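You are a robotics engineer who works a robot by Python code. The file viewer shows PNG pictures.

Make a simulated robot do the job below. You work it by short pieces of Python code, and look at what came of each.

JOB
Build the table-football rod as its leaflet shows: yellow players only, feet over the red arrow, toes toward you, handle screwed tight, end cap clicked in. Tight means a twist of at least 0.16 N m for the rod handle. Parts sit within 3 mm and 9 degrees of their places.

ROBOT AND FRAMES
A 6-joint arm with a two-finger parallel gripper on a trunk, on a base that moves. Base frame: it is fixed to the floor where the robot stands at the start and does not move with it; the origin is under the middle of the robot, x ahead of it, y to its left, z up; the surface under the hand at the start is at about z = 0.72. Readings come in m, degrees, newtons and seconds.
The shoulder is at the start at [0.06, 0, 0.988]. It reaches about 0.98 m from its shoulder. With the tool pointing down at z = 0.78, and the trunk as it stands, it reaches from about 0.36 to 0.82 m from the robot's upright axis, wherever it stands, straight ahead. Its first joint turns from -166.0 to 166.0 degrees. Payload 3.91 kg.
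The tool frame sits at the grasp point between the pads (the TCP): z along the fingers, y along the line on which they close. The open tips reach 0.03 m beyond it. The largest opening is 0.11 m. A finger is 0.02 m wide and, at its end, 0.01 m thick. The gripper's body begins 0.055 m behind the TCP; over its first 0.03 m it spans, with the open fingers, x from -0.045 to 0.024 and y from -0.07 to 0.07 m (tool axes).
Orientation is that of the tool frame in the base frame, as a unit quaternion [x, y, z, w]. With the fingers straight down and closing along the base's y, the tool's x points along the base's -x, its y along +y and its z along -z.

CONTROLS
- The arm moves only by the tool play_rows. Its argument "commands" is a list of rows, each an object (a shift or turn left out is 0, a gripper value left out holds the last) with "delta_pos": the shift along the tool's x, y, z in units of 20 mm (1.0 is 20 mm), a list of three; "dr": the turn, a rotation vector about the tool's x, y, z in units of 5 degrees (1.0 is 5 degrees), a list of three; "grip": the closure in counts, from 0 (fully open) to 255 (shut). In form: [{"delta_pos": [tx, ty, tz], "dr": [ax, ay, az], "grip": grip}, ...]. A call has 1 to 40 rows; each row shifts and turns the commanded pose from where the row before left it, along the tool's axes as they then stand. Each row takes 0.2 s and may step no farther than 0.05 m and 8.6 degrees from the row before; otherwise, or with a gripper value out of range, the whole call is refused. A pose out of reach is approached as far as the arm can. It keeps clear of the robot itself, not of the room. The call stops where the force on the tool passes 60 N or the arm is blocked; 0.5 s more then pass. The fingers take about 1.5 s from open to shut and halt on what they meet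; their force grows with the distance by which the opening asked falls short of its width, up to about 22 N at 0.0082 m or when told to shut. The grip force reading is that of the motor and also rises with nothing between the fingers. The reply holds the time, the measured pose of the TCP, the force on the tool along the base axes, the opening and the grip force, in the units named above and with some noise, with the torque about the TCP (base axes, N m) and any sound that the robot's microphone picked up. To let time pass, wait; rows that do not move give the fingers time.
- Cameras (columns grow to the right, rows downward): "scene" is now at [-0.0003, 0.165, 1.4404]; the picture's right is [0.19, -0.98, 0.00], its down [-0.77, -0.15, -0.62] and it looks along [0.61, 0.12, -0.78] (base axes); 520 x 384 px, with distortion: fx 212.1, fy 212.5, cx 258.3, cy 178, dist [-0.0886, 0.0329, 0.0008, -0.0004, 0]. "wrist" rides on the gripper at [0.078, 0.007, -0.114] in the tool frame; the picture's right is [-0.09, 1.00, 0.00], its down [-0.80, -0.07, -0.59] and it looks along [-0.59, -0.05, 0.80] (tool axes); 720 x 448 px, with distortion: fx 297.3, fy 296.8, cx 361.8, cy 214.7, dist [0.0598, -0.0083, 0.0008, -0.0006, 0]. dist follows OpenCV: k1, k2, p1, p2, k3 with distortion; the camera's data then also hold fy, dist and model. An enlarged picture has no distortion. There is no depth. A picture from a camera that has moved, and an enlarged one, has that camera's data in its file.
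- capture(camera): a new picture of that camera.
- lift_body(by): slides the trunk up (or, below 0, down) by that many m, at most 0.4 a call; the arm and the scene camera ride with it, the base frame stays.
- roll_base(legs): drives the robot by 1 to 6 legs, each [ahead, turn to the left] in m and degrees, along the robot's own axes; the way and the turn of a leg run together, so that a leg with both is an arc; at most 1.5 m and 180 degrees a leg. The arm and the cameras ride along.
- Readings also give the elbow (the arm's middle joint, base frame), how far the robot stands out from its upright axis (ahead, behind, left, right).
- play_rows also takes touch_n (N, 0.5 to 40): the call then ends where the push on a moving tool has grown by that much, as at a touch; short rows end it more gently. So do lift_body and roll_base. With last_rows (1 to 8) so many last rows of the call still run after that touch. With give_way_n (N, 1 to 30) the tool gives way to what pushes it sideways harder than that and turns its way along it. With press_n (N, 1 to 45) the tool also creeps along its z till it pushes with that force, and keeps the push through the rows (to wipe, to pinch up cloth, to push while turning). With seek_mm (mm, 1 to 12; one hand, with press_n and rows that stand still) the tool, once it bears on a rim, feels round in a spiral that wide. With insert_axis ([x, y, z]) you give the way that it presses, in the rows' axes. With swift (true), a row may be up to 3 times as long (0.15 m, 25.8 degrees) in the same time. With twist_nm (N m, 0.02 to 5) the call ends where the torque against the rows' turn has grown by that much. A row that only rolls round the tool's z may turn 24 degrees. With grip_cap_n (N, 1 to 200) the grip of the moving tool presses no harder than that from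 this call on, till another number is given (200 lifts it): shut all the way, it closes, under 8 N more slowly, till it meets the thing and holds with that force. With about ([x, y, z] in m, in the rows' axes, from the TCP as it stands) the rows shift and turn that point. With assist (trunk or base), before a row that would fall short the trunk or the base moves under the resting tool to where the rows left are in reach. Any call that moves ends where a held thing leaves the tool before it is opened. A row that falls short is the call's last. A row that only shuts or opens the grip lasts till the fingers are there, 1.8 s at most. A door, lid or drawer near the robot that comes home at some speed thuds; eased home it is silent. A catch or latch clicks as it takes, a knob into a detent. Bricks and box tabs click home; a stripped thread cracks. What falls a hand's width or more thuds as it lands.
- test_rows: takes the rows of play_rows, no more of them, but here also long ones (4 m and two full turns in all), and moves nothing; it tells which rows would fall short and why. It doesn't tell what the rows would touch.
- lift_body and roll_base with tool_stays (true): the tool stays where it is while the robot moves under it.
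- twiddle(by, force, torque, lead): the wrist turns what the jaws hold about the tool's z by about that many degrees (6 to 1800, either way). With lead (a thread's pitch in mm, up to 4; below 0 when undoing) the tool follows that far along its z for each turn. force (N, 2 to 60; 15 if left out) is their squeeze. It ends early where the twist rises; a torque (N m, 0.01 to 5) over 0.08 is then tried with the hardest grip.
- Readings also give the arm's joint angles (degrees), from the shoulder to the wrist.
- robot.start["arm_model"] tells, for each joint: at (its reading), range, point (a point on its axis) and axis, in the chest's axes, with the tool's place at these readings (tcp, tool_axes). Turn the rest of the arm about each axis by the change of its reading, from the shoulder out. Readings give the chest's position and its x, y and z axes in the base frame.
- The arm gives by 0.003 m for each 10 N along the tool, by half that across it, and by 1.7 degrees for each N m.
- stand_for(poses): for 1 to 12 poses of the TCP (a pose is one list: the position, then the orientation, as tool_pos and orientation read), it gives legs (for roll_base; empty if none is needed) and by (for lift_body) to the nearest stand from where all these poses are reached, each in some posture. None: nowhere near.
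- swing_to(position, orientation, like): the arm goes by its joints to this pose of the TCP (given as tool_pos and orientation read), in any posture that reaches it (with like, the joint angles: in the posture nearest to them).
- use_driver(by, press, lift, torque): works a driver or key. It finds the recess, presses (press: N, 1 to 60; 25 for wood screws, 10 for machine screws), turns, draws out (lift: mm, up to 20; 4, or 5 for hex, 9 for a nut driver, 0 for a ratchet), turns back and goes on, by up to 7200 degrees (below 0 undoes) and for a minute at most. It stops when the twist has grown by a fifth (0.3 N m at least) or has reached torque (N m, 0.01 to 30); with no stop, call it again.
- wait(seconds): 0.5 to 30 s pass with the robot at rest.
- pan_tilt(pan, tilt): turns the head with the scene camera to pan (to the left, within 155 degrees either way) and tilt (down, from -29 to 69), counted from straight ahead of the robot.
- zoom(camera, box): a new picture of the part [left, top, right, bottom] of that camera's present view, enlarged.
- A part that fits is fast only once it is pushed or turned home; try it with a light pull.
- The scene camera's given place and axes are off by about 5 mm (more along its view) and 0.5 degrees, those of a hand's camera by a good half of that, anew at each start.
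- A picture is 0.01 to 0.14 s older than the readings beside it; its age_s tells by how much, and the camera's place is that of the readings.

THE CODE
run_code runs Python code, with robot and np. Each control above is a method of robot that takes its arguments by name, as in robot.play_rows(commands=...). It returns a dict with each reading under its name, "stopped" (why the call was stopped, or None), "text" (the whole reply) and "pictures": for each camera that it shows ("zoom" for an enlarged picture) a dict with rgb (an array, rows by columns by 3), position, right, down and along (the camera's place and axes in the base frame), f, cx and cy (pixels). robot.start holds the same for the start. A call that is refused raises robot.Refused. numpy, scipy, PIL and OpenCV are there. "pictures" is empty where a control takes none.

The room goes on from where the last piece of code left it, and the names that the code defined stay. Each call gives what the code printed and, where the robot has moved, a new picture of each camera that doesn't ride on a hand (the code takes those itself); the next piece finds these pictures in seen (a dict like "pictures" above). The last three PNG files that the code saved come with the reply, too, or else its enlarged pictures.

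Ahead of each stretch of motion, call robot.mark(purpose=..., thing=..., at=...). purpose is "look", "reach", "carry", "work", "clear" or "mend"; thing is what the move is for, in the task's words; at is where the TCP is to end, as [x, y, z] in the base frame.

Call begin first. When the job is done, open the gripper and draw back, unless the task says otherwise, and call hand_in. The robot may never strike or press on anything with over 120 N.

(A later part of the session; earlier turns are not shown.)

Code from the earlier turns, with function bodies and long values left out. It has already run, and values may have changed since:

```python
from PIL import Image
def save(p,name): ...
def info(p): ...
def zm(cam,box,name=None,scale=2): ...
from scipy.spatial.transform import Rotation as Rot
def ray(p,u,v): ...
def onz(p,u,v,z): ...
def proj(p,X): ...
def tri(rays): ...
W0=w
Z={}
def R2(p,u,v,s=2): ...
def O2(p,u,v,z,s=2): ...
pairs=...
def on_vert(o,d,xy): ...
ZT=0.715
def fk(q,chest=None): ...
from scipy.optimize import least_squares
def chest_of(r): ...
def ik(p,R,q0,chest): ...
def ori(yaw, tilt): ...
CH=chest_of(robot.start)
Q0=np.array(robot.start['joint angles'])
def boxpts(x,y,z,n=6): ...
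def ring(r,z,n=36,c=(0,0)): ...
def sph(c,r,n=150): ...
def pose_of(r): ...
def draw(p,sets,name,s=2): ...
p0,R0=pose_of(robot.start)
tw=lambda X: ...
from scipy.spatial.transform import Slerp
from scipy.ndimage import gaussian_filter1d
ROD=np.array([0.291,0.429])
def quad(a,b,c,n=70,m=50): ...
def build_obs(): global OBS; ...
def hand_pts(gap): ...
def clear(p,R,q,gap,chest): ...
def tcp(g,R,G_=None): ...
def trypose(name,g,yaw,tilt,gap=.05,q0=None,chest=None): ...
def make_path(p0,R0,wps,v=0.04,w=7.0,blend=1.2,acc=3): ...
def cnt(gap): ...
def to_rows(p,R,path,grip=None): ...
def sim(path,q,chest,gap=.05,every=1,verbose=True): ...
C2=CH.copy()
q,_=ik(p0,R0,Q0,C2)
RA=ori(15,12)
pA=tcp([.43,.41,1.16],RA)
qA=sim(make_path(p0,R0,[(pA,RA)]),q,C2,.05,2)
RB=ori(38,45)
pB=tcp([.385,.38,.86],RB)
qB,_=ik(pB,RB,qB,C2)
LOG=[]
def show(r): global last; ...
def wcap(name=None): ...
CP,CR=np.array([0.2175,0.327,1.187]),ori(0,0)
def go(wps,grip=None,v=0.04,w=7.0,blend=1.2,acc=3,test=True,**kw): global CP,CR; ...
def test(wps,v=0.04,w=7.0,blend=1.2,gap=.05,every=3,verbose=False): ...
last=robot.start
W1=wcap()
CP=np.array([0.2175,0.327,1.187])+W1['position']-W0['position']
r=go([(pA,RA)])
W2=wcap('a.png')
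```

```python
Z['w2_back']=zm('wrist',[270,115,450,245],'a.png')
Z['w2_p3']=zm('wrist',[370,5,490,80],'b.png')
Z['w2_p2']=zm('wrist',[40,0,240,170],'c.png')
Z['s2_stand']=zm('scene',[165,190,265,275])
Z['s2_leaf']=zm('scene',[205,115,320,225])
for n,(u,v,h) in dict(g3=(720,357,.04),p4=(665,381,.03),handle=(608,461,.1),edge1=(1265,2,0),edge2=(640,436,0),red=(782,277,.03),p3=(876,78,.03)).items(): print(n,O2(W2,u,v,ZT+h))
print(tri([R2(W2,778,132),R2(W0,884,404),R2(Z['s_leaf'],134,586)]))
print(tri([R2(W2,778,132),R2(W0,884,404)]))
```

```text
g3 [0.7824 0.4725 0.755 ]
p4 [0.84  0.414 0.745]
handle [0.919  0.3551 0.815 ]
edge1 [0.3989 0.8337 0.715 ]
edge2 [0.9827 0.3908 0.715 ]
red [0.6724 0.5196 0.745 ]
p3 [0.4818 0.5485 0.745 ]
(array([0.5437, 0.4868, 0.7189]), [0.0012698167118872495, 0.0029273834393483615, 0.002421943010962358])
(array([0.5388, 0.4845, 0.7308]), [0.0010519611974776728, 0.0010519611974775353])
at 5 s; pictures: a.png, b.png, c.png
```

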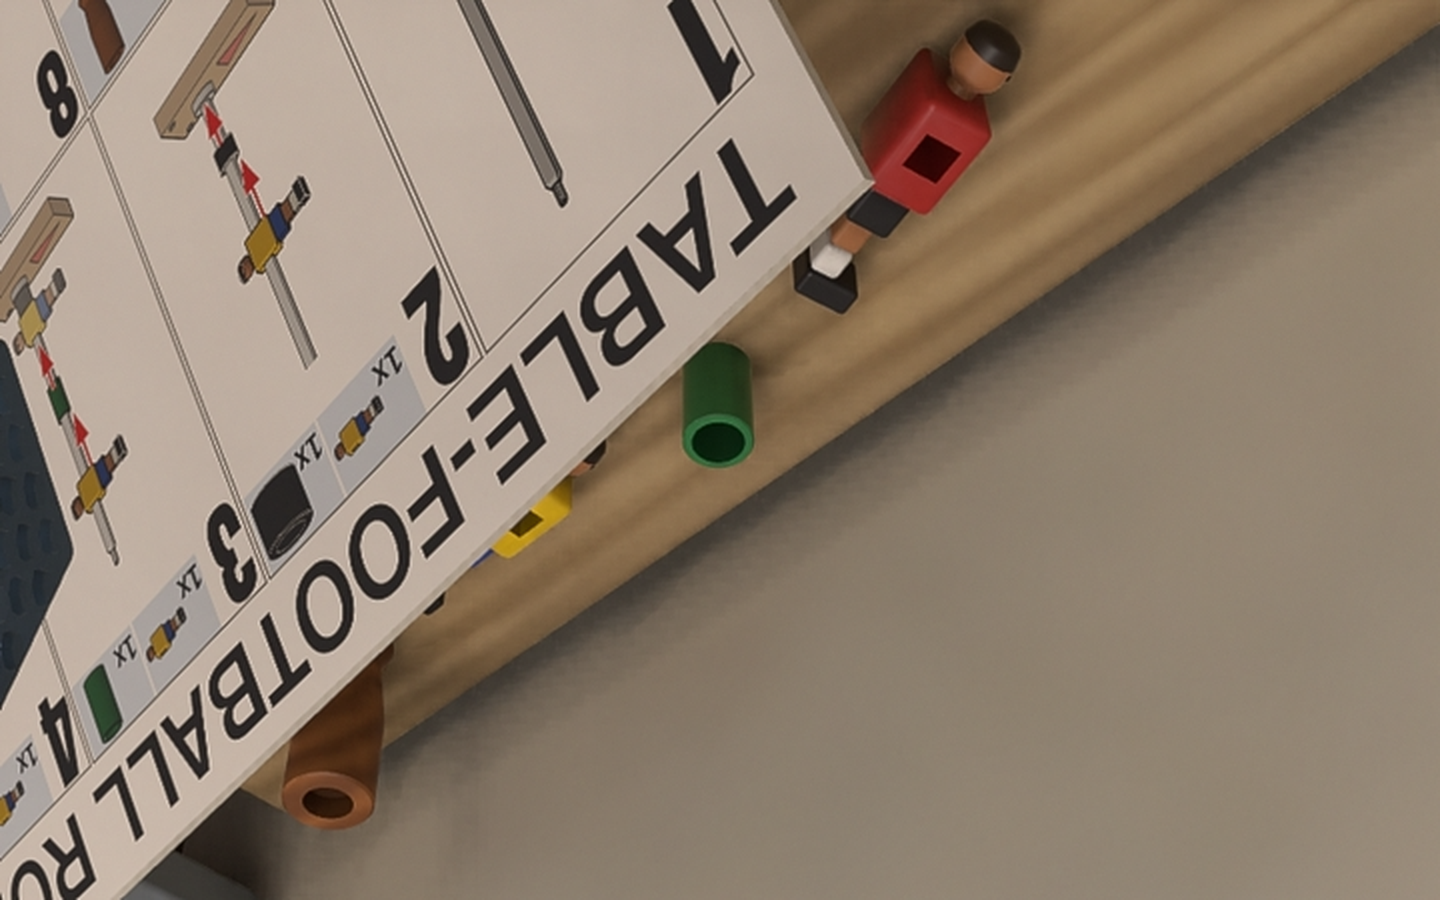

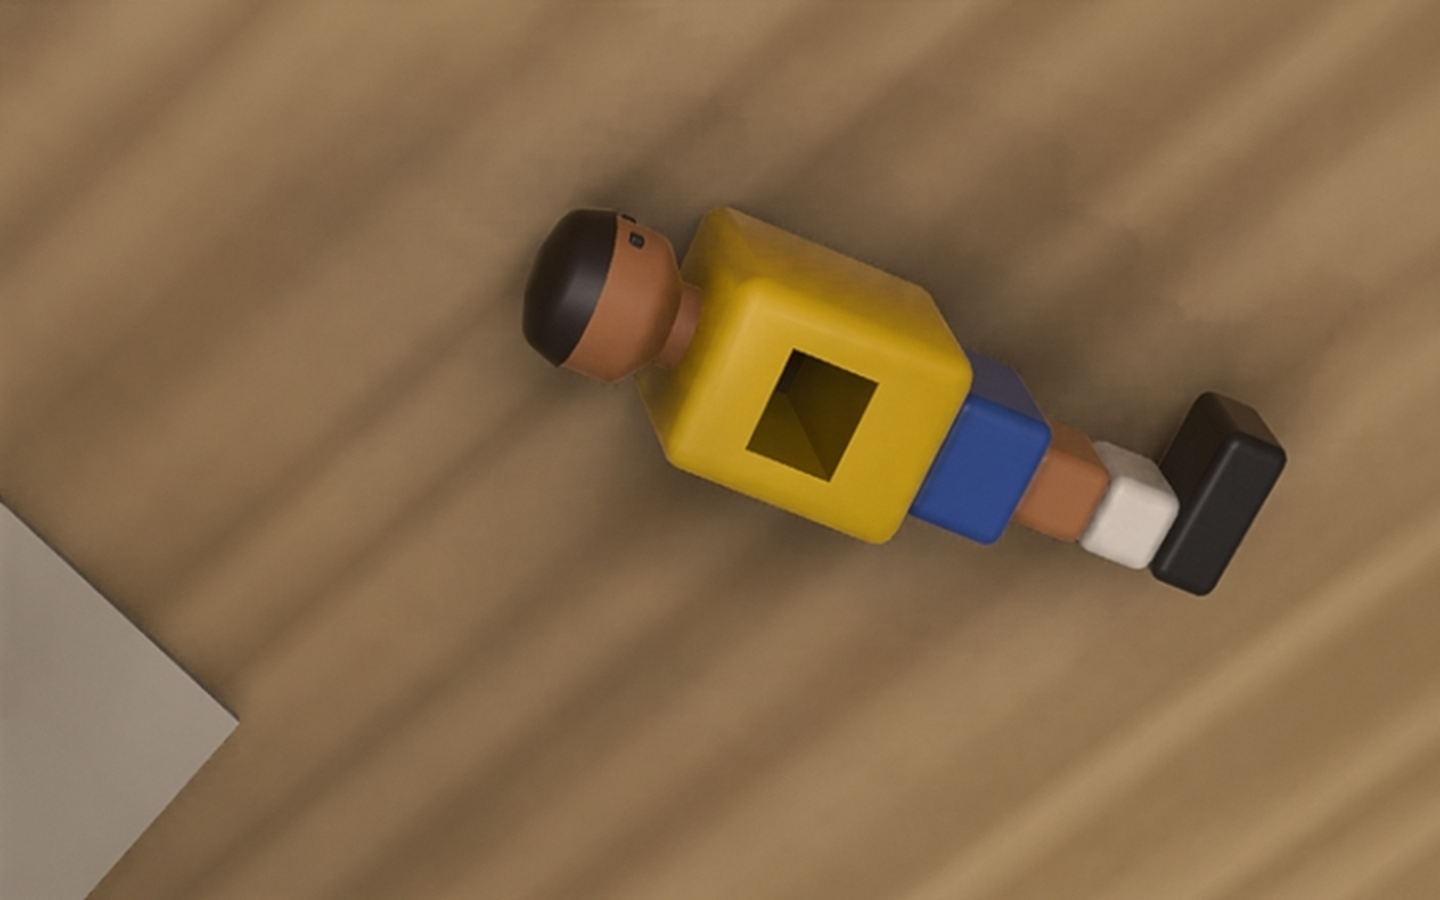

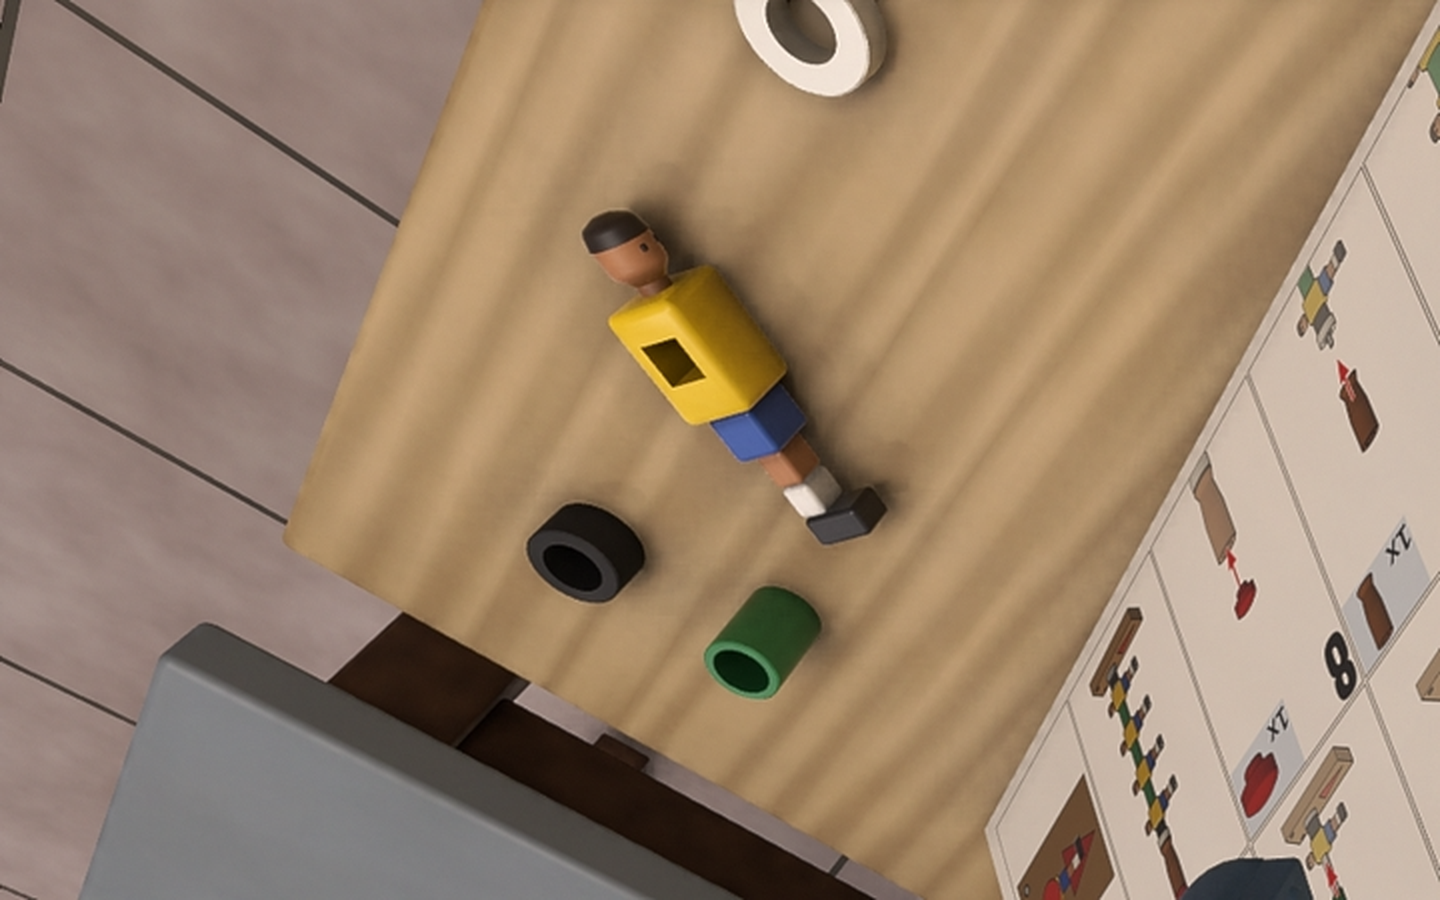

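```python
def sv(p,name,s=2):
    im=Image.fromarray(p['rgb']); im.resize((int(im.width*s),int(im.height*s)),Image.LANCZOS).save(name)
sv(Z['s2_stand'],'a.png');sv(Z['s2_leaf'],'b.png')
Z['w2_leaf']=zm('wrist',[230,5,410,135],'c.png')
S2=seen['scene']
```

```text
at 5 s; pictures: a.png, b.png, c.png
```

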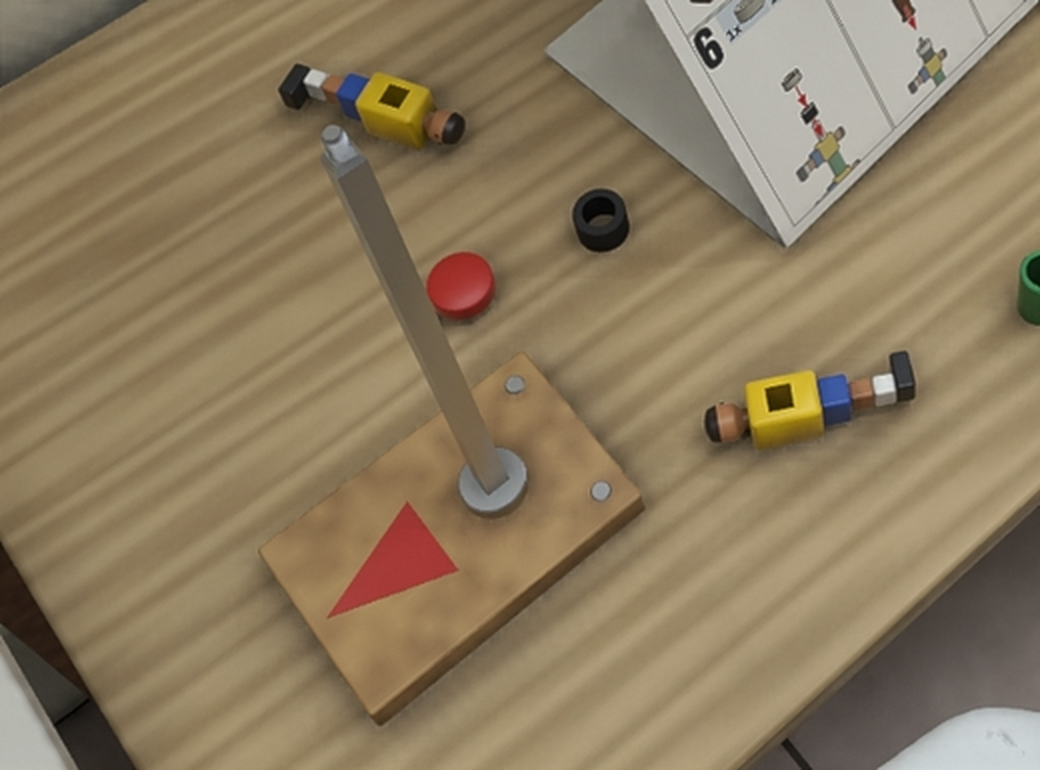

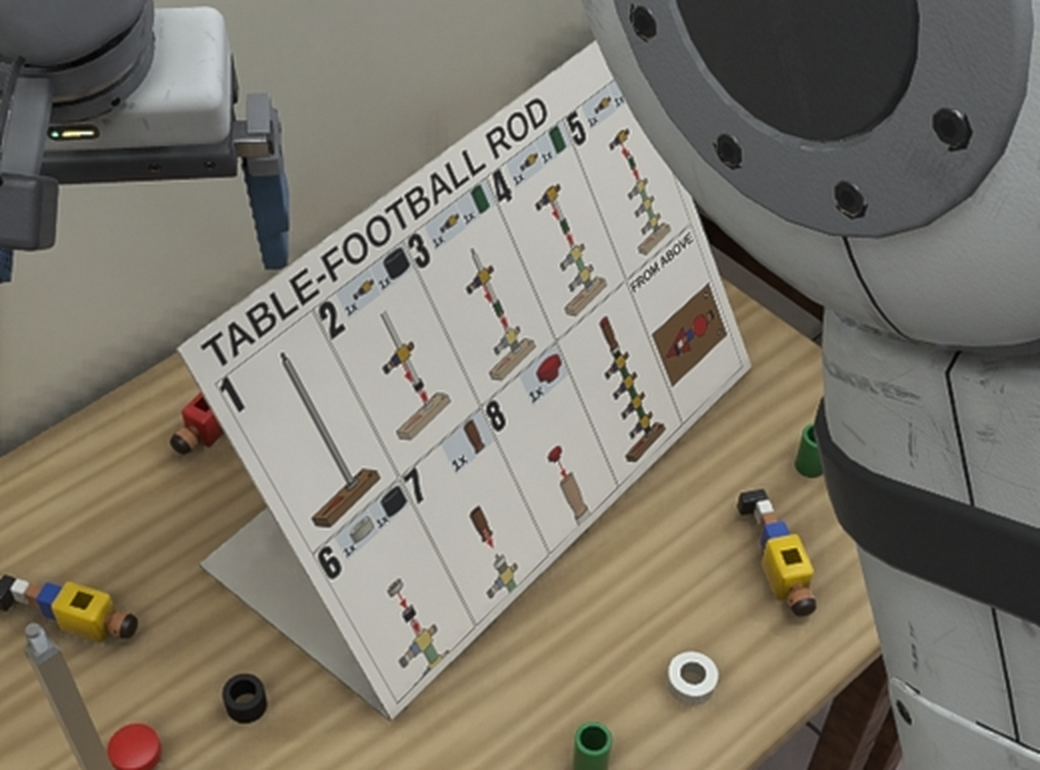

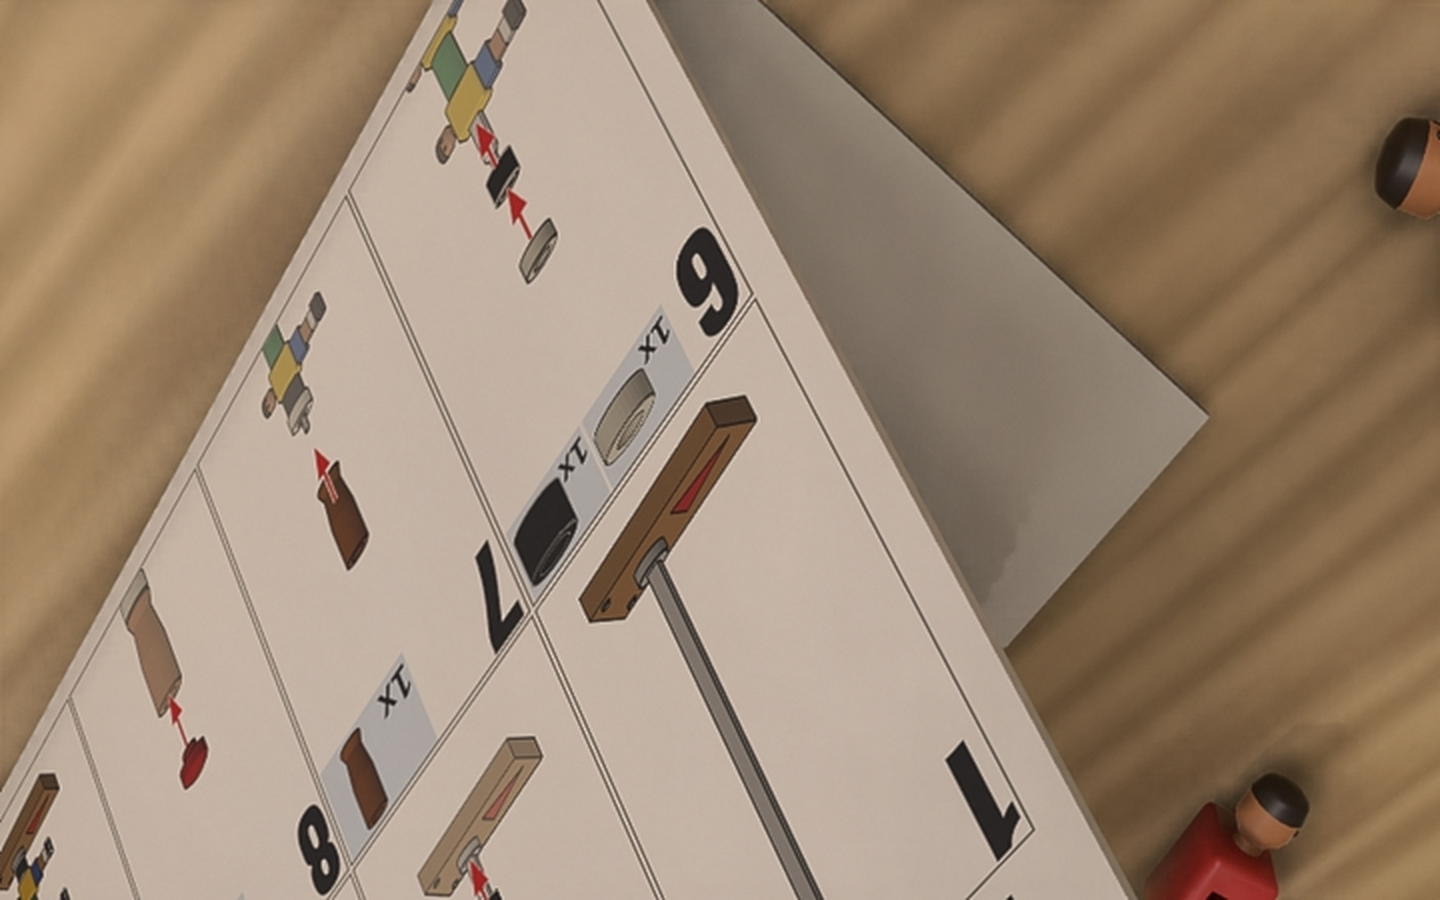

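```python
OB=[]  # (point name, camera kind, picture, u, v)
def ob(n,p,u,v,s=2): OB.append((n,'w' if p['rgb'].shape[1]==720 else 's',p,(u+.5)/s-.5,(v+.5)/s-.5))
for k,(a,b) in pairs.items(): ob(k,Z['s_stand'],*a);ob(k,Z['w_stand'],*b)
for k,a in dict(tip=(327,619),a_far=(408,502),a_near=(458,570),sc_far=(514.5,384.5),sc_near=(601,491),fl=(493,480),lbl=(546,51),p3=(394,96),p1=(778,397),stud=(333,132),b1=(599,209),lfl=(787,246)).items(): ob(k,Z['s2_stand'],*a)
for k,a in dict(lbl=(201,567),ltl=(179,349),lfl=(391,718),lfr=(750,366),p2=(792,556),wh=(693,673),b1=(242.5,690)).items(): ob(k,Z['s2_leaf'],*a)
for k,a in dict(lbl=(134,586),lfl=(320,724),lfr=(667,410),p2=(711,573),wh=(617,683)).items(): ob(k,Z['s_leaf'],*a)
for k,a in dict(lbl=(795,243),p3=(456,322),stud=(195,134),b1=(906,564)).items(): ob(k,Z['s_p3'],*a)
for k,a in dict(p1=(312,427),g1=(732,238),wh=(928,125),lfl=(326,212)).items(): ob(k,Z['s_p1'],*a)
for k,a in dict(p1=(759,199),g1=(338,577),wh=(198,777),lfl=(872,493),b1=(1259,473)).items(): ob(k,Z['w_p1'],*a)
ob('p2',Z['w_p2'],514,665);ob('wh',Z['w_p2'],676,265)
ob('p2',Z['w2_p2'],673,362);ob('lfr',Z['w2_p2'],986,831);ob('p3',Z['w2_p3'],812,415);ob('ltl',Z['w2_back'],868,184);ob('lbl',Z['w2_leaf'],1209,416)
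CAL=dict(w=np.zeros(6),s=np.zeros(6))
def camR(p):
    M=np.stack([p['right'],p['down'],p['along']],1);U,_,V=np.linalg.svd(M);return U@V
def cor(p,c=None):
    if c is None: c=CAL['w' if p['rgb'].shape[1]==720 else 's']
    M=camR(p);q=dict(p);q['position']=p['position']+M@c[:3];M2=M@Rot.from_rotvec(c[3:]).as_matrix()
    q['right'],q['down'],q['along']=M2.T;return q
def bundle(verbose=True):
    global PT
    names=sorted({o[0] for o in OB if sum(x[0]==o[0] for x in OB)>1});obs=[o for o in OB if o[0] in names]
    X0=[tri([ray(o[2],o[3],o[4]) for o in obs if o[0]==n])[0] for n in names]
    pre=[(names.index(n),k,p['position'],camR(p),camR(p).T@ray(p,u,v)[1],p['f']) for n,k,p,u,v in obs]
    def f(x,raw=False):
        c=dict(w=x[:6],s=x[6:12]);X=x[12:].reshape(-1,3);res=[];Rc={k:Rot.from_rotvec(c[k][3:]).as_matrix() for k in c}
        for i,k,o,M,d,ff in pre:
            v=X[i]-(o+M@c[k][:3]);dd=M@Rc[k]@d;e=np.cross(v,dd)
            res.append(e if raw else e/np.hypot(.00015,np.linalg.norm(v)*.6/ff))
        if raw: return np.array(res)
        return np.r_[np.concatenate(res),x[:3]/.003,x[3:6]/.005,x[6:9]/.006,x[9:12]/.009]
    s=least_squares(f,np.r_[np.zeros(12),np.ravel(X0)],x_scale=.001)
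    CAL['w']=s.x[:6];CAL['s']=s.x[6:12];PT=dict(zip(names,s.x[12:].reshape(-1,3)))
    sd=np.sqrt(np.diag(np.linalg.inv(s.jac.T@s.jac)));e=np.linalg.norm(f(s.x,True),axis=1)
    print('wrist',CAL['w'],'+-',sd[:6]);print('scene',CAL['s'],'+-',sd[6:12]);print('rms mm',np.sqrt((e**2).mean())*1000)
    if verbose:
        for i,n in enumerate(names): print(n,PT[n],'+-',(sd[12+3*i:15+3*i]*1000).round(1),[o[1]+'%.1f'%(ee*1000) for o,ee in zip(obs,e) if o[0]==n])
bundle()
```

```text
wrist [-0.0014  0.0015  0.0019 -0.0023 -0.0014  0.003 ] +- [0.0024 0.0023 0.0024 0.0024 0.0034 0.0018]
scene [-0.0043 -0.0014  0.001   0.0051  0.0054  0.0069] +- [0.0036 0.0033 0.0025 0.0023 0.0024 0.0021]
rms mm 0.47391261568443493
a_far [0.2786 0.4658 0.7393] +- [2.8 2.8 5.6] ['s0.2', 'w0.1', 's0.8']
a_near [0.2512 0.4302 0.7415] +- [2.8 2.6 5.6] ['s0.1', 'w0.1', 's0.5']
b1 [0.4453 0.421  0.7391] +- [3.3 2.9 4.4] ['s0.7', 's0.9', 's0.3', 'w0.2']
fl [0.2925 0.4266 0.7483] +- [2.9 2.7 5.4] ['s0.1', 'w0.1', 's0.2']
g1 [0.443  0.185  0.7595] +- [3.7 3.1 4.5] ['s0.0', 'w0.0']
lbl [0.5473 0.486  0.7225] +- [3.1 2.7 3.7] ['s0.8', 's1.4', 's0.4', 's0.2', 'w0.2']
lfl [0.4494 0.3212 0.7266] +- [3.4 2.9 4.3] ['s0.3', 's0.8', 's1.5', 's0.1', 'w0.5']
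lfr [0.8074 0.1085 0.7298] +- [4.6 3.6 4.4] ['s0.5', 's1.0', 'w0.2']
ltl [0.5272 0.45   0.9849] +- [4.8 2.5 6.3] ['s0.5', 'w0.1']
p1 [0.355  0.3015 0.7551] +- [3.2 2.7 4.7] ['s0.5', 's0.2', 'w0.0']
p2 [0.6095 0.0693 0.7565] +- [3.9 3.5 3.9] ['s1.1', 's0.1', 'w0.2', 'w0.5']
p3 [0.4855 0.5465 0.7522] +- [2.8 2.5 3.8] ['s0.3', 's0.1', 'w0.1']
sc_far [0.343  0.4333 0.7419] +- [3.1 2.8 5.2] ['s0.0', 'w0.1', 's0.3']
sc_near [0.2992 0.3759 0.7423] +- [3.  2.6 5.2] ['s0.2', 'w0.0', 's0.3']
stud [0.2938 0.427  1.0603] +- [2.8 3.1 3.5] ['s0.2', 's0.0']
tip [0.2191 0.4823 0.7414] +- [2.6 2.7 5.8] ['s0.1', 'w0.1', 's0.3']
wh [0.5164 0.126  0.7354] +- [3.9 3.2 4.1] ['s0.3', 's0.4', 's0.3', 'w0.1', 'w0.1']
at 5 s; pictures: none, as the robot has not moved
```

```python
ZT=.722
LA=np.array([.4494,.3212,ZT]);LB=np.array([.811,.108,ZT]);LC=np.array([.5473,.486,ZT]);LT=np.array([.5272,.45,.985])+LB-LA
ROD=np.array([.293,.427]);RODTOP=1.061;build_obs()
B1=np.array([.4453,.421,ZT+.018])
def W(g,yaw,tilt,G_=None): R=ori(yaw,tilt);return (tcp(g,R,G_),R)
def hd(yaw): return np.array([np.cos(np.radians(yaw)),np.sin(np.radians(yaw)),0])
for yaw in (30,33,36,40): trypose('b1',B1,yaw,45,chest=chest_of(last),q0=[-50,30,0,130,20,-30,0])
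wps=[W([.435,.41,1.09],47,22),W([.435,.41,.99],47,37),W(B1-.025*hd(36)+[0,0,.085],36,45)]
test(wps,verbose=True,every=1)
```

```text
b1 30 45 [-54.  68.   0. 112.  24. -45.   0.] 0.0 {'leaf': 0.019, 'rod': 0.018, 'tab': 0.002}
b1 33 45 [-53.  68.   0. 112.  20. -46.   0.] 0.0 {'leaf': 0.017, 'rod': 0.024, 'tab': 0.002}
b1 36 45 [-52.  68.   0. 113.  16. -46.   0.] 0.0 {'leaf': 0.014, 'rod': 0.031, 'tab': 0.002}
b1 40 45 [-50.  68.   0. 113.  10. -46.   0.] 0.0 {'leaf': 0.01, 'rod': 0.036, 'tab': 0.002}
0 [0.427 0.409 1.173] [-51.  20.   0. 100.  -9.  50.  39.] 0.0 {'leaf': 0.184, 'rod': 0.137, 'tab': 0.419}
1 [0.427 0.408 1.163] [-50.  19.   0. 102.  -9.  47.  34.] 0.0 {'leaf': 0.177, 'rod': 0.131, 'tab': 0.41}
2 [0.428 0.407 1.149] [-50.  19.   0. 105.  -8.  41.  28.] 0.0 {'leaf': 0.163, 'rod': 0.122, 'tab': 0.395}
3 [0.429 0.407 1.135] [-49.  19.   0. 107.  -7.  36.  20.] 0.0 {'leaf': 0.15, 'rod': 0.115, 'tab': 0.381}
4 [0.43  0.406 1.12 ] [-49.  20.   0. 110.  -5.  30.  12.] 0.0 {'leaf': 0.136, 'rod': 0.106, 'tab': 0.366}
5 [0.43  0.405 1.1  ] [-48.  20.   0. 113.  -2.  23.   4.] 0.0 {'leaf': 0.119, 'rod': 0.095, 'tab': 0.347}
6 [0.429 0.404 1.067] [-48.  23.   0. 118.  -2.  12.   3.] 0.0 {'leaf': 0.096, 'rod': 0.068, 'tab': 0.314}
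7 [0.428 0.403 1.029] [-48.  26.   0. 123.  13.  -2. -13.] 0.0 {'leaf': 0.078, 'rod': 0.051, 'tab': 0.277}
8 [0.426 0.402 0.991] [-48.  31.   0. 126.   6. -14.  -4.] 0.0 {'leaf': 0.061, 'rod': 0.045, 'tab': 0.239}
9 [0.424 0.401 0.953] [-49.  37.   0. 127.  10. -23.  -5.] 0.0 {'leaf': 0.047, 'rod': 0.04, 'tab': 0.201}
10 [0.421 0.4   0.914] [-50.  43.   0. 127.  12. -31.  -4.] 0.0 {'leaf': 0.035, 'rod': 0.035, 'tab': 0.163}
11 [0.418 0.4   0.876] [-52.  49.   0. 126.  15. -38.  -2.] 0.0 {'leaf': 0.026, 'rod': 0.031, 'tab': 0.125}
12 [0.416 0.399 0.85 ] [-52.  53.   0. 124.  16. -42.  -1.] 0.0 {'leaf': 0.023, 'rod': 0.027, 'tab': 0.1}
13 [0.415 0.399 0.838] [-53.  55.   0. 124.  17. -44.  -0.] 0.0 {'leaf': 0.024, 'rod': 0.026, 'tab': 0.087}
rows 14 min clear {'leaf': 0.023, 'rod': 0.026, 'tab': 0.087} max joint step 15.1 ik err 0.0 end q [-53.  55.   0. 124.  17. -44.  -0.]
every row is in reach
at 5 s; pictures: scene
```

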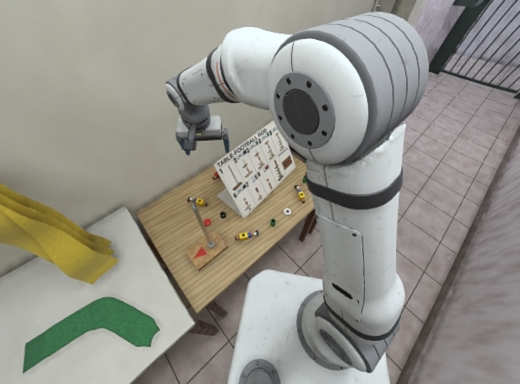

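```python
wps=[W([.435,.41,1.09],47.5,22),W([.435,.41,.985],47.5,38),W(B1-.025*hd(34)+[0,0,.075],34,45)]
r=go(wps,grip=cnt(.052),v=.033)
W3=wcap('a.png');info(W3)
```

```text
{'stopped': None, 'time_s': 8.8, 'tool_pos': [0.4126, 0.3997, 0.8288], 'orientation': [-0.27, 0.882, 0.113, 0.369], 'contact_force': [-0.7, -1.1, 0.3], 'moment': [0.02, 0.0, -0.01], 'finger_gap': 0.0514, 'finger_force': 0.1, 'joint angles': [-53.8, 57.2, 0.0, 122.8, 19.6, -45.4, 0.1], 'chest position': [-0.0002, -0.0003, 1.1561]} {"joints allow a turn about the tool's z of": [170.0, -170.0]}
rows 16 err mm [-1.4 -0.2  1.1] deg [ 0.23 -0.33  0.04]
{'position': array([0.298 , 0.3298, 0.8533]), 'right': array([-0.5082,  0.8589,  0.0637]), 'down': array([0.1573, 0.0199, 0.9873]), 'along': array([ 0.8467,  0.5118, -0.1452]), 'f': 297.3, 'cx': 361.8, 'cy': 214.7, 'fy': 296.8, 'dist': array([ 0.0598, -0.0083,  0.0008, -0.0006,  0.    ]), 'model': 'radial', 'age_s': 0.047, 'rgb': (448, 720, 3)}
at 9 s; pictures: scene, a.png
```

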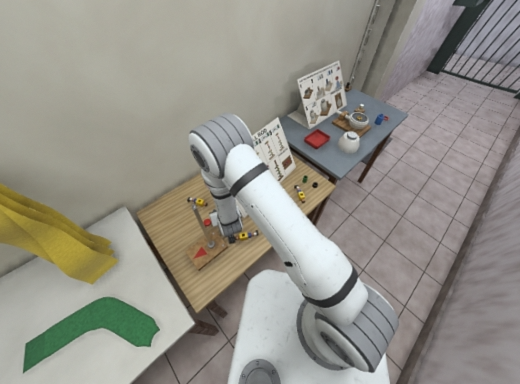

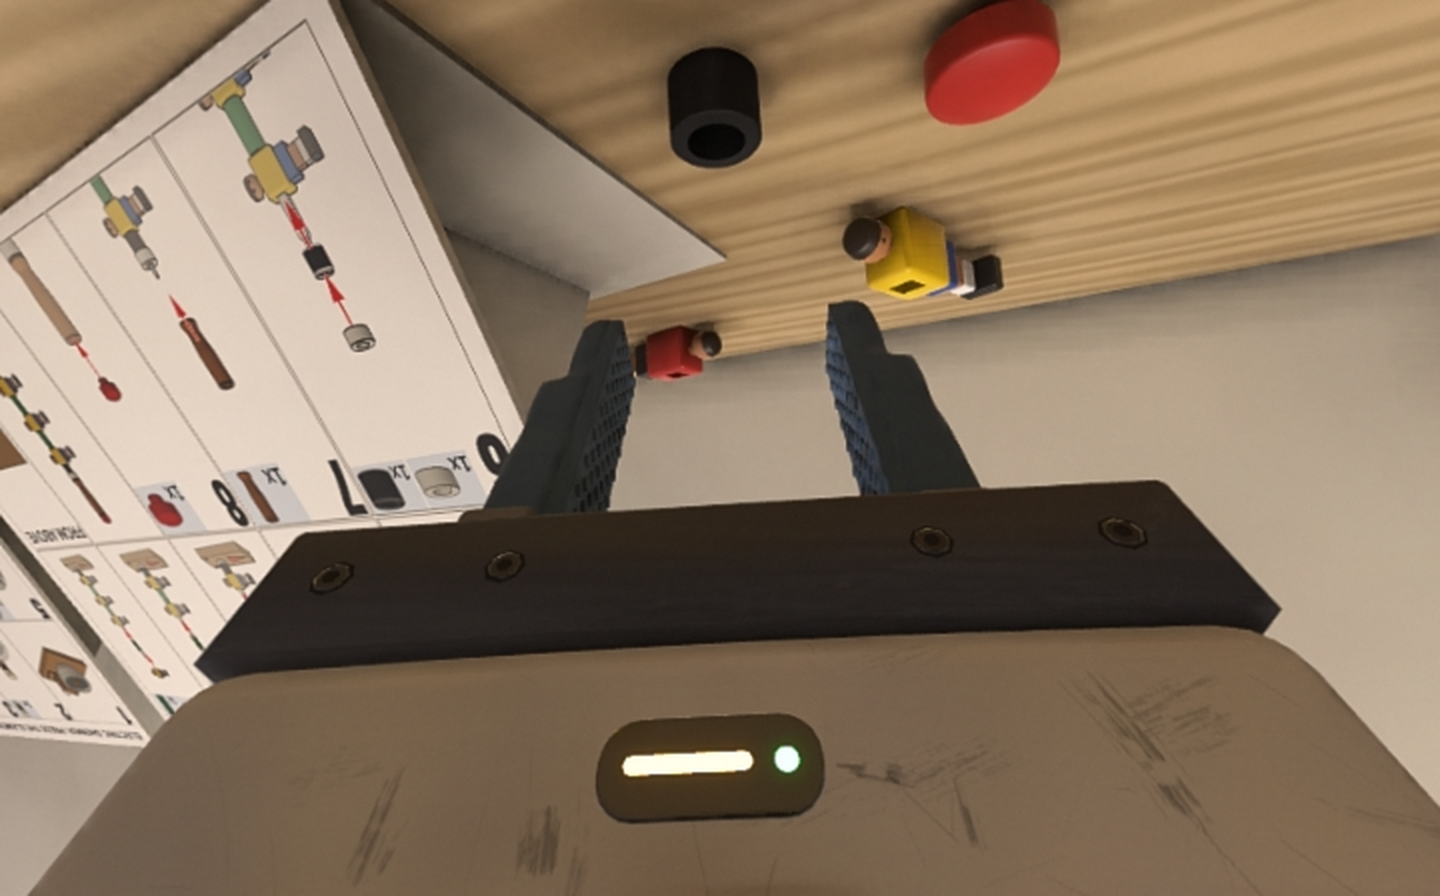

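```python
def svg(p,name,s=2,gam=.6):
    a=(255*(p['rgb']/255.)**gam).astype(np.uint8);im=Image.fromarray(a); im.resize((int(im.width*s),int(im.height*s)),Image.LANCZOS).save(name)
Z['w3_b1']=zm('wrist',[290,15,510,160]);svg(Z['w3_b1'],'a.png')
Z['w3_f']=zm('wrist',[275,135,455,245]);svg(Z['w3_f'],'b.png')
Z['w3_l']=zm('wrist',[20,5,260,270]);svg(Z['w3_l'],'c.png',gam=1)
for r_,p_ in LOG:
    pp,RR=pose_of(r_);T,_=fk(r_['joint angles'],chest_of(r_))
    print(RR.T@(p_['position']-pp),np.degrees(Rot.from_matrix(RR.T@camR(p_)).as_rotvec()),'| fk',T[:3,:3].T@(p_['position']-T[:3,3]),np.degrees(Rot.from_matrix(T[:3,:3].T@camR(p_)).as_rotvec()))
print(W3['position'],Z['w3_b1']['position'],Z['w3_l']['position'],W3['along'],Z['w3_l']['along'])
```

```text
[ 0.0783  0.0084 -0.1157] [-27.5748 -29.9916  91.3896] | fk [ 0.0777  0.0078 -0.1142] [-27.6633 -30.0844  91.374 ]
[ 0.0775  0.0072 -0.1156] [-27.561  -30.0503  91.4646] | fk [ 0.0778  0.0084 -0.1172] [-27.6539 -30.1387  91.4509]
[ 0.0778  0.007  -0.1148] [-27.5783 -30.0477  91.5567] | fk [ 0.077   0.0074 -0.1157] [-27.5003 -30.1445  91.5007]
[ 0.0767  0.0062 -0.1127] [-27.6046 -29.9292  91.5211] | fk [ 0.0763  0.0068 -0.1144] [-27.511  -30.0176  91.5018]
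[0.298  0.3298 0.8533] [0.298  0.3298 0.8533] [0.298  0.3298 0.8533] [ 0.8467  0.5118 -0.1452] [ 0.8467  0.5118 -0.1452]
at 9 s; pictures: a.png, b.png, c.png
```

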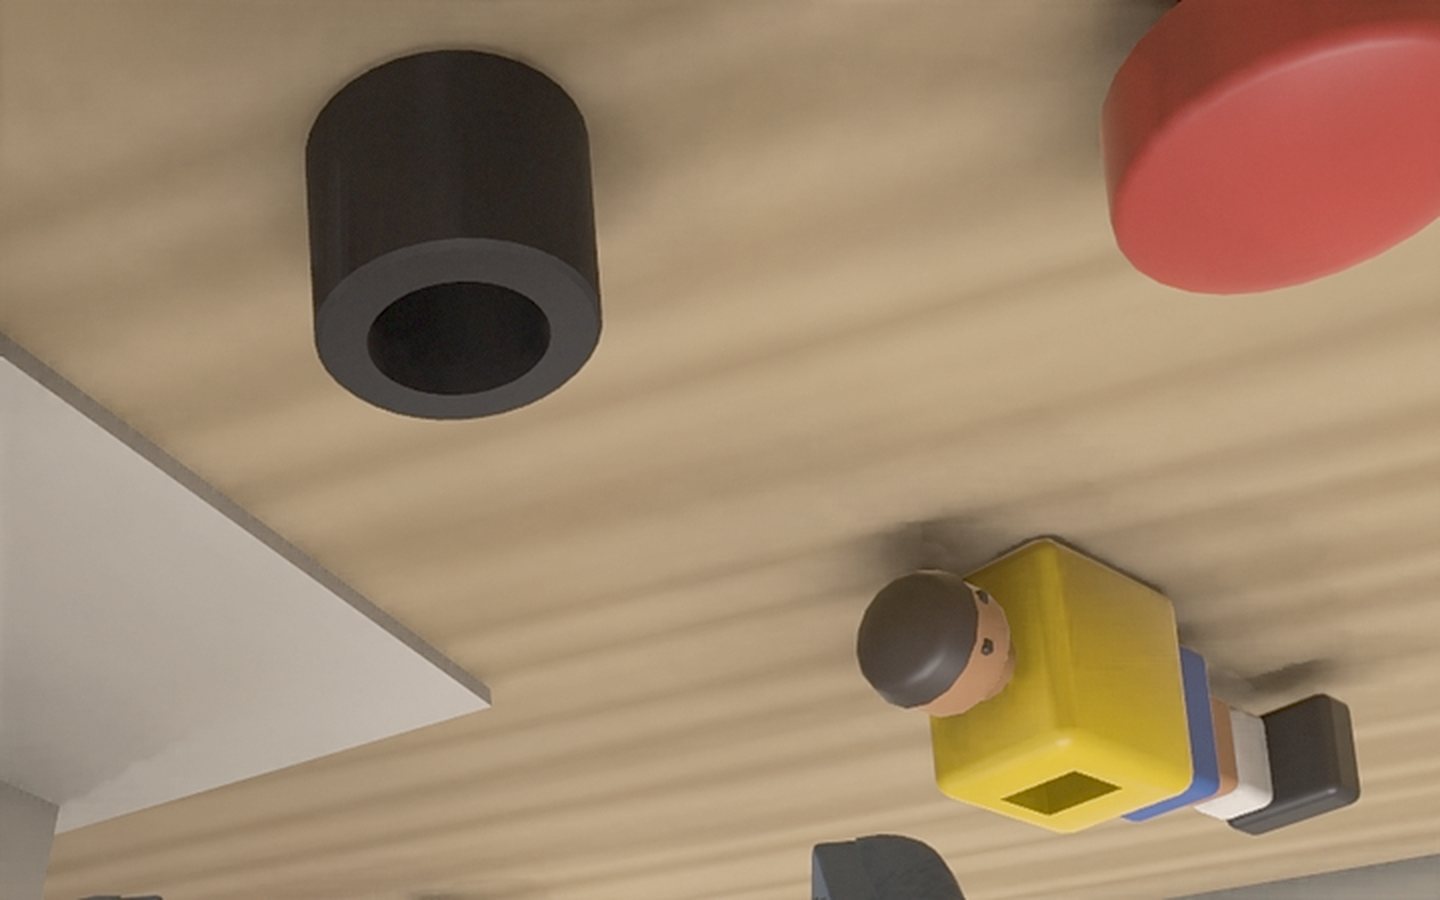

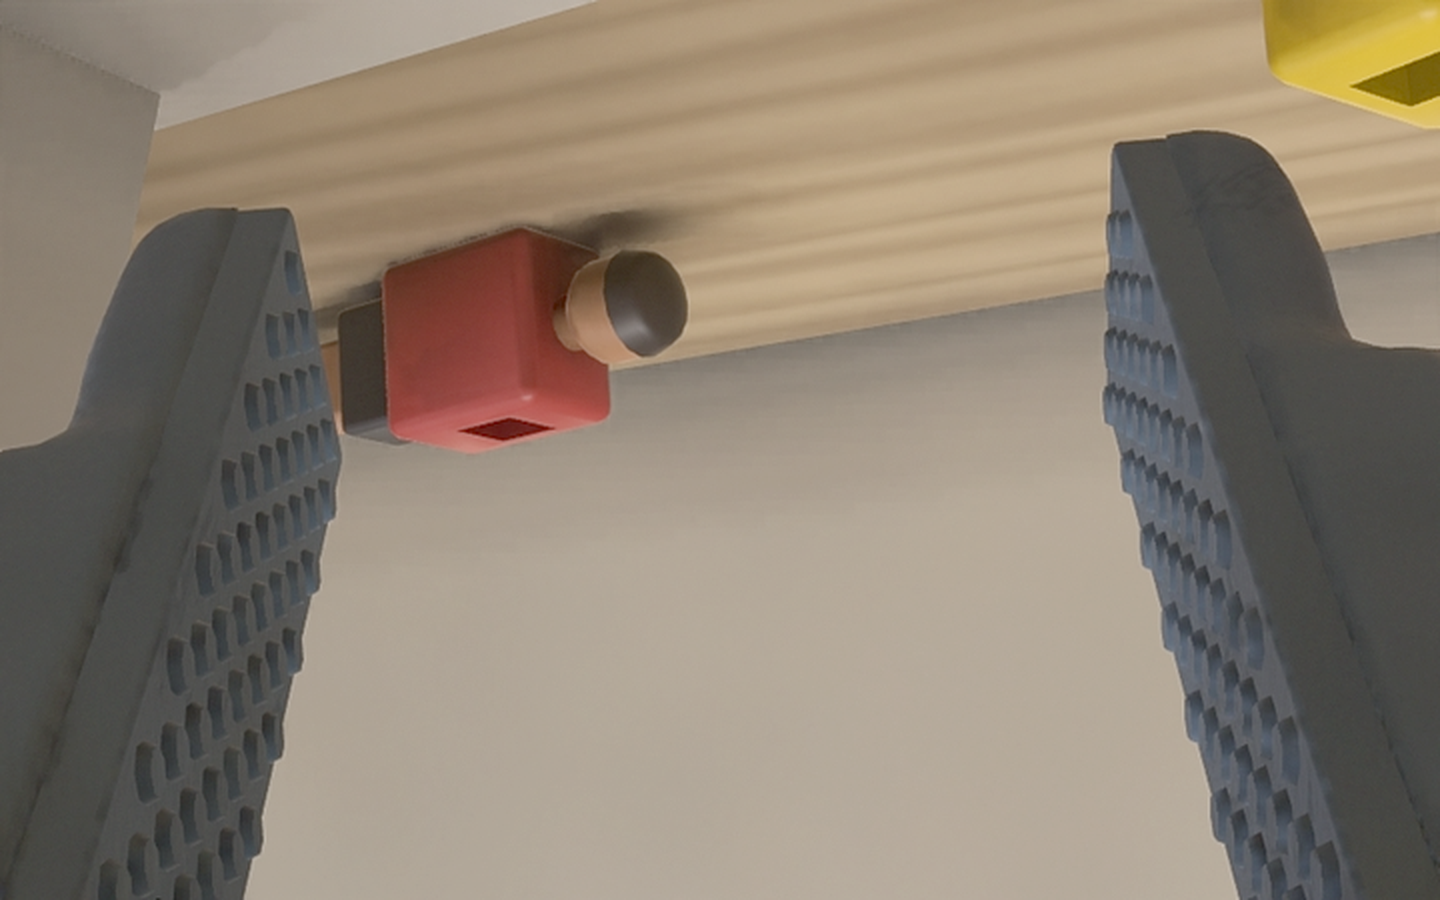

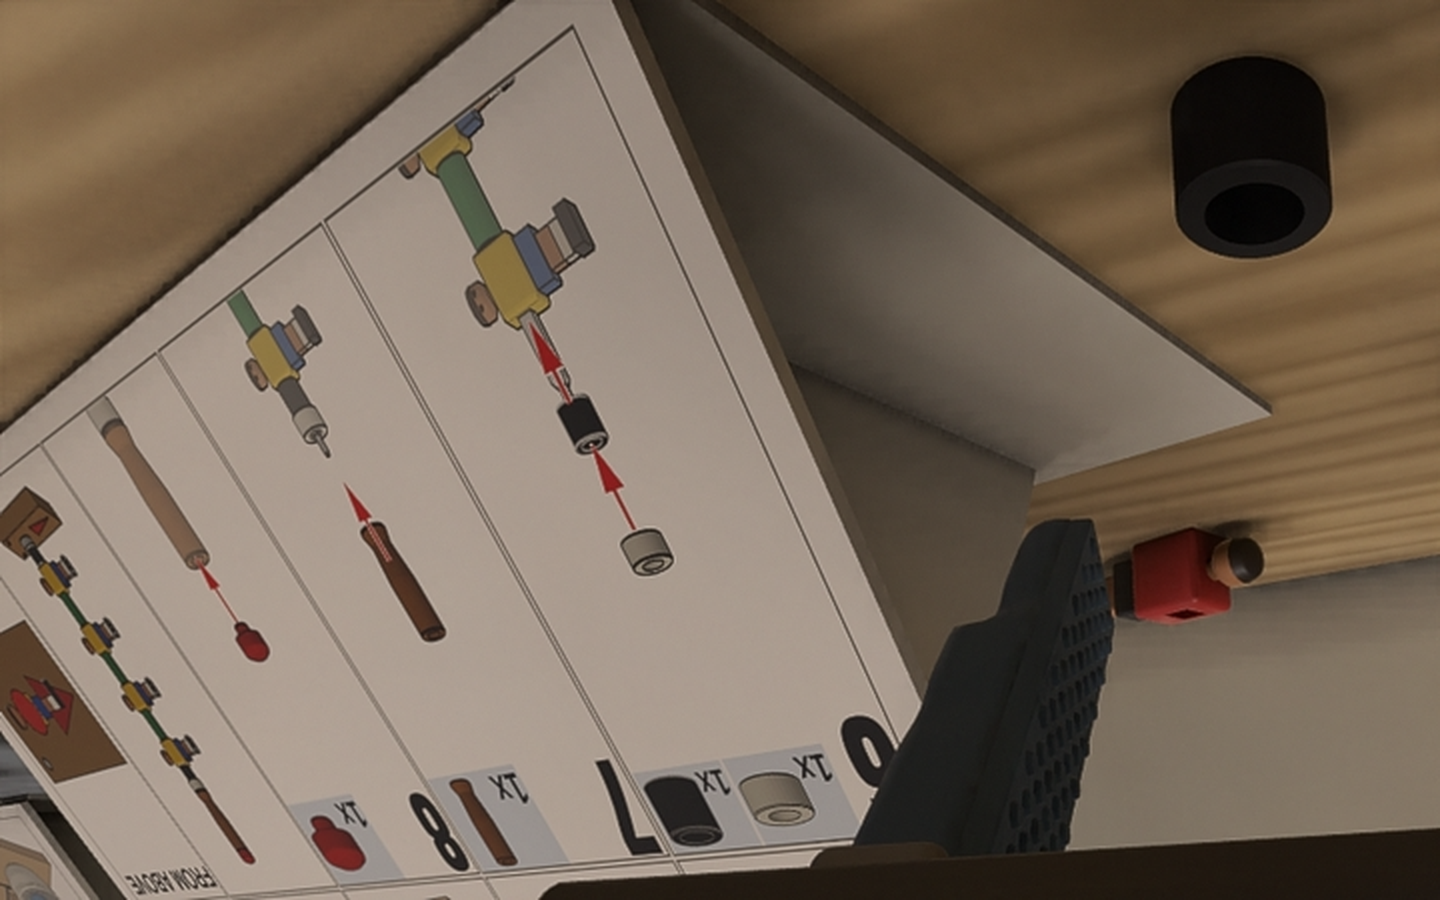

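```python
for k,a in dict(g67=(326,221),g78=(160,353),g89=(44,444),gc=(574,27)).items(): ob(k,Z['w3_l'],*a)
for k,a in dict(g67=(348,194),g78=(196,471),g89=(69,699)).items(): ob(k,Z['w2_leaf'],*a)
ob('gc',Z['w_p1'],865,540);ob('g67',Z['w_p1'],741,766)
ob('lbl',Z['w3_b1'],492,705);ob('p3',Z['w3_b1'],1061,794);ob('b1',Z['w3_b1'],459.5,340.5)
ob('red',Z['w3_f'],507,430);ob('red',Z['w2_back'],931,159)
bundle()
MP=np.array([.0777,.0072,-.1144]);MR=Rot.from_rotvec(np.radians([-27.58,-30.02,91.48])).as_matrix()
def tool_of(p): R=camR(p)@MR.T;return p['position']-R@MP,R
def tray(p,u,v,s=2):
    o,d=R2(cor(p),u,v,s);t,R=tool_of(p);return R.T@(o-t),R.T@d
for a,b in (((288,209),(1115,143)),((341,455),(1103,410))):
    (o,d1),(_,d2)=tray(Z['w3_f'],*a),tray(Z['w3_f'],*b)
    print([o+d*(.03-o[2])/d[2] for d in (d1,d2)])
t,R=tool_of(W3);print('cam-based pose err',(t-CP)*1000,np.degrees(Rot.from_matrix(R@CR.T).as_rotvec()))
t,R=tool_of(W2);print('cam-based pose err',(t-pA)*1000,np.degrees(Rot.from_matrix(R@RA.T).as_rotvec()))
t,R=tool_of(W1);print(t,np.degrees(Rot.from_matrix(R@ori(0,0).T).as_rotvec()))
c=cor(Z['w3_b1']);zb=PT['b1'][2]
print('OD',np.linalg.norm(O2(c,314,338,zb)-O2(c,602,322,zb)),'ID',np.linalg.norm(O2(c,368,343,zb)-O2(c,551,333,zb)))
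near=O2(c,460,238,zb);print('bottom',on_vert(*R2(c,450,50),near[:2]))
c=cor(Z['w2_p3']);q=[O2(c,*a,PT['p3'][2]) for a in ((794,348),(878,383),(830,482),(746,448))];print('hole',[np.linalg.norm(q[i]-q[i-1]) for i in range(4)])
c=cor(Z['s_p3']);q=[O2(c,*a,PT['stud'][2]-.016) for a in ((172,206),(213,254),(286,211),(245,166))];print('rod',[np.linalg.norm(q[i]-q[i-1]) for i in range(4)])
```

```text
wrist [-0.0034  0.0046  0.0009 -0.0004 -0.0011  0.0034] +- [0.002  0.0015 0.0013 0.002  0.0016 0.0009]
scene [-0.0026 -0.0037 -0.0006  0.0046  0.0055  0.0078] +- [0.0028 0.0017 0.002  0.0016 0.0016 0.0011]
rms mm 0.49093388989358266
a_far [0.2788 0.4637 0.7439] +- [1.2 2.4 3.7] ['s0.2', 'w0.1', 's0.7']
a_near [0.2515 0.4282 0.7459] +- [1.1 2.3 3.5] ['s0.1', 'w0.2', 's0.7']
b1 [0.4453 0.4189 0.7431] +- [1.2 2.2 1.5] ['s0.9', 's1.2', 's0.3', 'w0.2', 'w0.1']
fl [0.2927 0.4245 0.7527] +- [1.3 2.3 3.5] ['s0.1', 'w0.1', 's0.1']
g1 [0.4432 0.1835 0.7626] +- [1.9 2.5 2.8] ['s0.0', 'w0.0']
g67 [0.5284 0.2761 0.7342] +- [1.3 2.4 1.4] ['w0.3', 'w0.5', 'w0.8']
g78 [0.5983 0.2348 0.7337] +- [1.4 2.5 1.4] ['w0.3', 'w0.3']
g89 [0.6673 0.1939 0.7333] +- [1.5 2.6 1.5] ['w0.7', 'w0.5']
gc [0.4606 0.3164 0.7337] +- [1.4 2.3 1.7] ['w0.2', 'w0.3']
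lbl [0.547  0.4841 0.7266] +- [1.1 2.2 1.3] ['s0.9', 's1.4', 's0.2', 's0.3', 'w0.3', 'w0.3']
lfl [0.4493 0.3195 0.7305] +- [1.8 2.3 2.9] ['s0.3', 's0.9', 's1.6', 's0.1', 'w0.6']
lfr [0.8081 0.1067 0.7317] +- [3.1 2.8 3. ] ['s0.6', 's0.9', 'w0.2']
ltl [0.5284 0.4484 0.9874] +- [2.7 2.2 3.7] ['s0.6', 'w0.1']
p1 [0.3552 0.2999 0.759 ] +- [1.4 2.3 2.9] ['s0.6', 's0.2', 'w0.0']
p2 [0.6102 0.0675 0.7583] +- [2.  2.7 2.2] ['s1.1', 's0.1', 'w0.2', 'w0.4']
p3 [0.4857 0.5444 0.7562] +- [1.  2.1 1.3] ['s0.3', 's0.2', 'w0.1', 'w0.1']
red [0.6718 0.5149 0.7555] +- [1.2 2.2 1.3] ['w0.3', 'w0.6']
sc_far [0.343  0.4311 0.7465] +- [1.5 2.4 3.6] ['s0.1', 'w0.1', 's0.4']
sc_near [0.2994 0.374  0.7466] +- [1.3 2.3 3.3] ['s0.2', 'w0.0', 's0.4']
stud [0.2948 0.4255 1.063 ] +- [1.8 2.7 2.8] ['s0.1', 's0.0']
tip [0.2195 0.4801 0.7458] +- [1.  2.4 3.7] ['s0.1', 'w0.1', 's0.2']
wh [0.5166 0.1245 0.7381] +- [2.1 2.6 2.6] ['s0.5', 's0.3', 's0.1', 'w0.1', 'w0.1']
[array([ 0.0051, -0.0298,  0.03  ]), array([0.0048, 0.0253, 0.03  ])]
[array([-0.0143, -0.0297,  0.03  ]), array([-0.0155,  0.0247,  0.03  ])]
cam-based pose err [0.6202 0.1927 0.4801] [ 0.2595 -0.2658  0.0938]
cam-based pose err [ 2.636  -1.368   1.3305] [-0.0056 -0.1655 -0.2908]
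[0.2174 0.3279 1.1862] [-0.0337 -0.1215  0.0033]
OD 0.02802663977929887 ID 0.017930486146713887
bottom (array([0.4323, 0.4116, 0.7242]), np.float64(0.0003159245932124606))
hole [np.float64(0.012619243371454501), np.float64(0.012524830855473082), np.float64(0.012603051762003683), np.float64(0.01269832113143963)]
rod [np.float64(0.011643826813916201), np.float64(0.012139646375815046), np.float64(0.011800411825910717), np.float64(0.01174009473874086)]
at 9 s; pictures: none, as the robot has not moved
```

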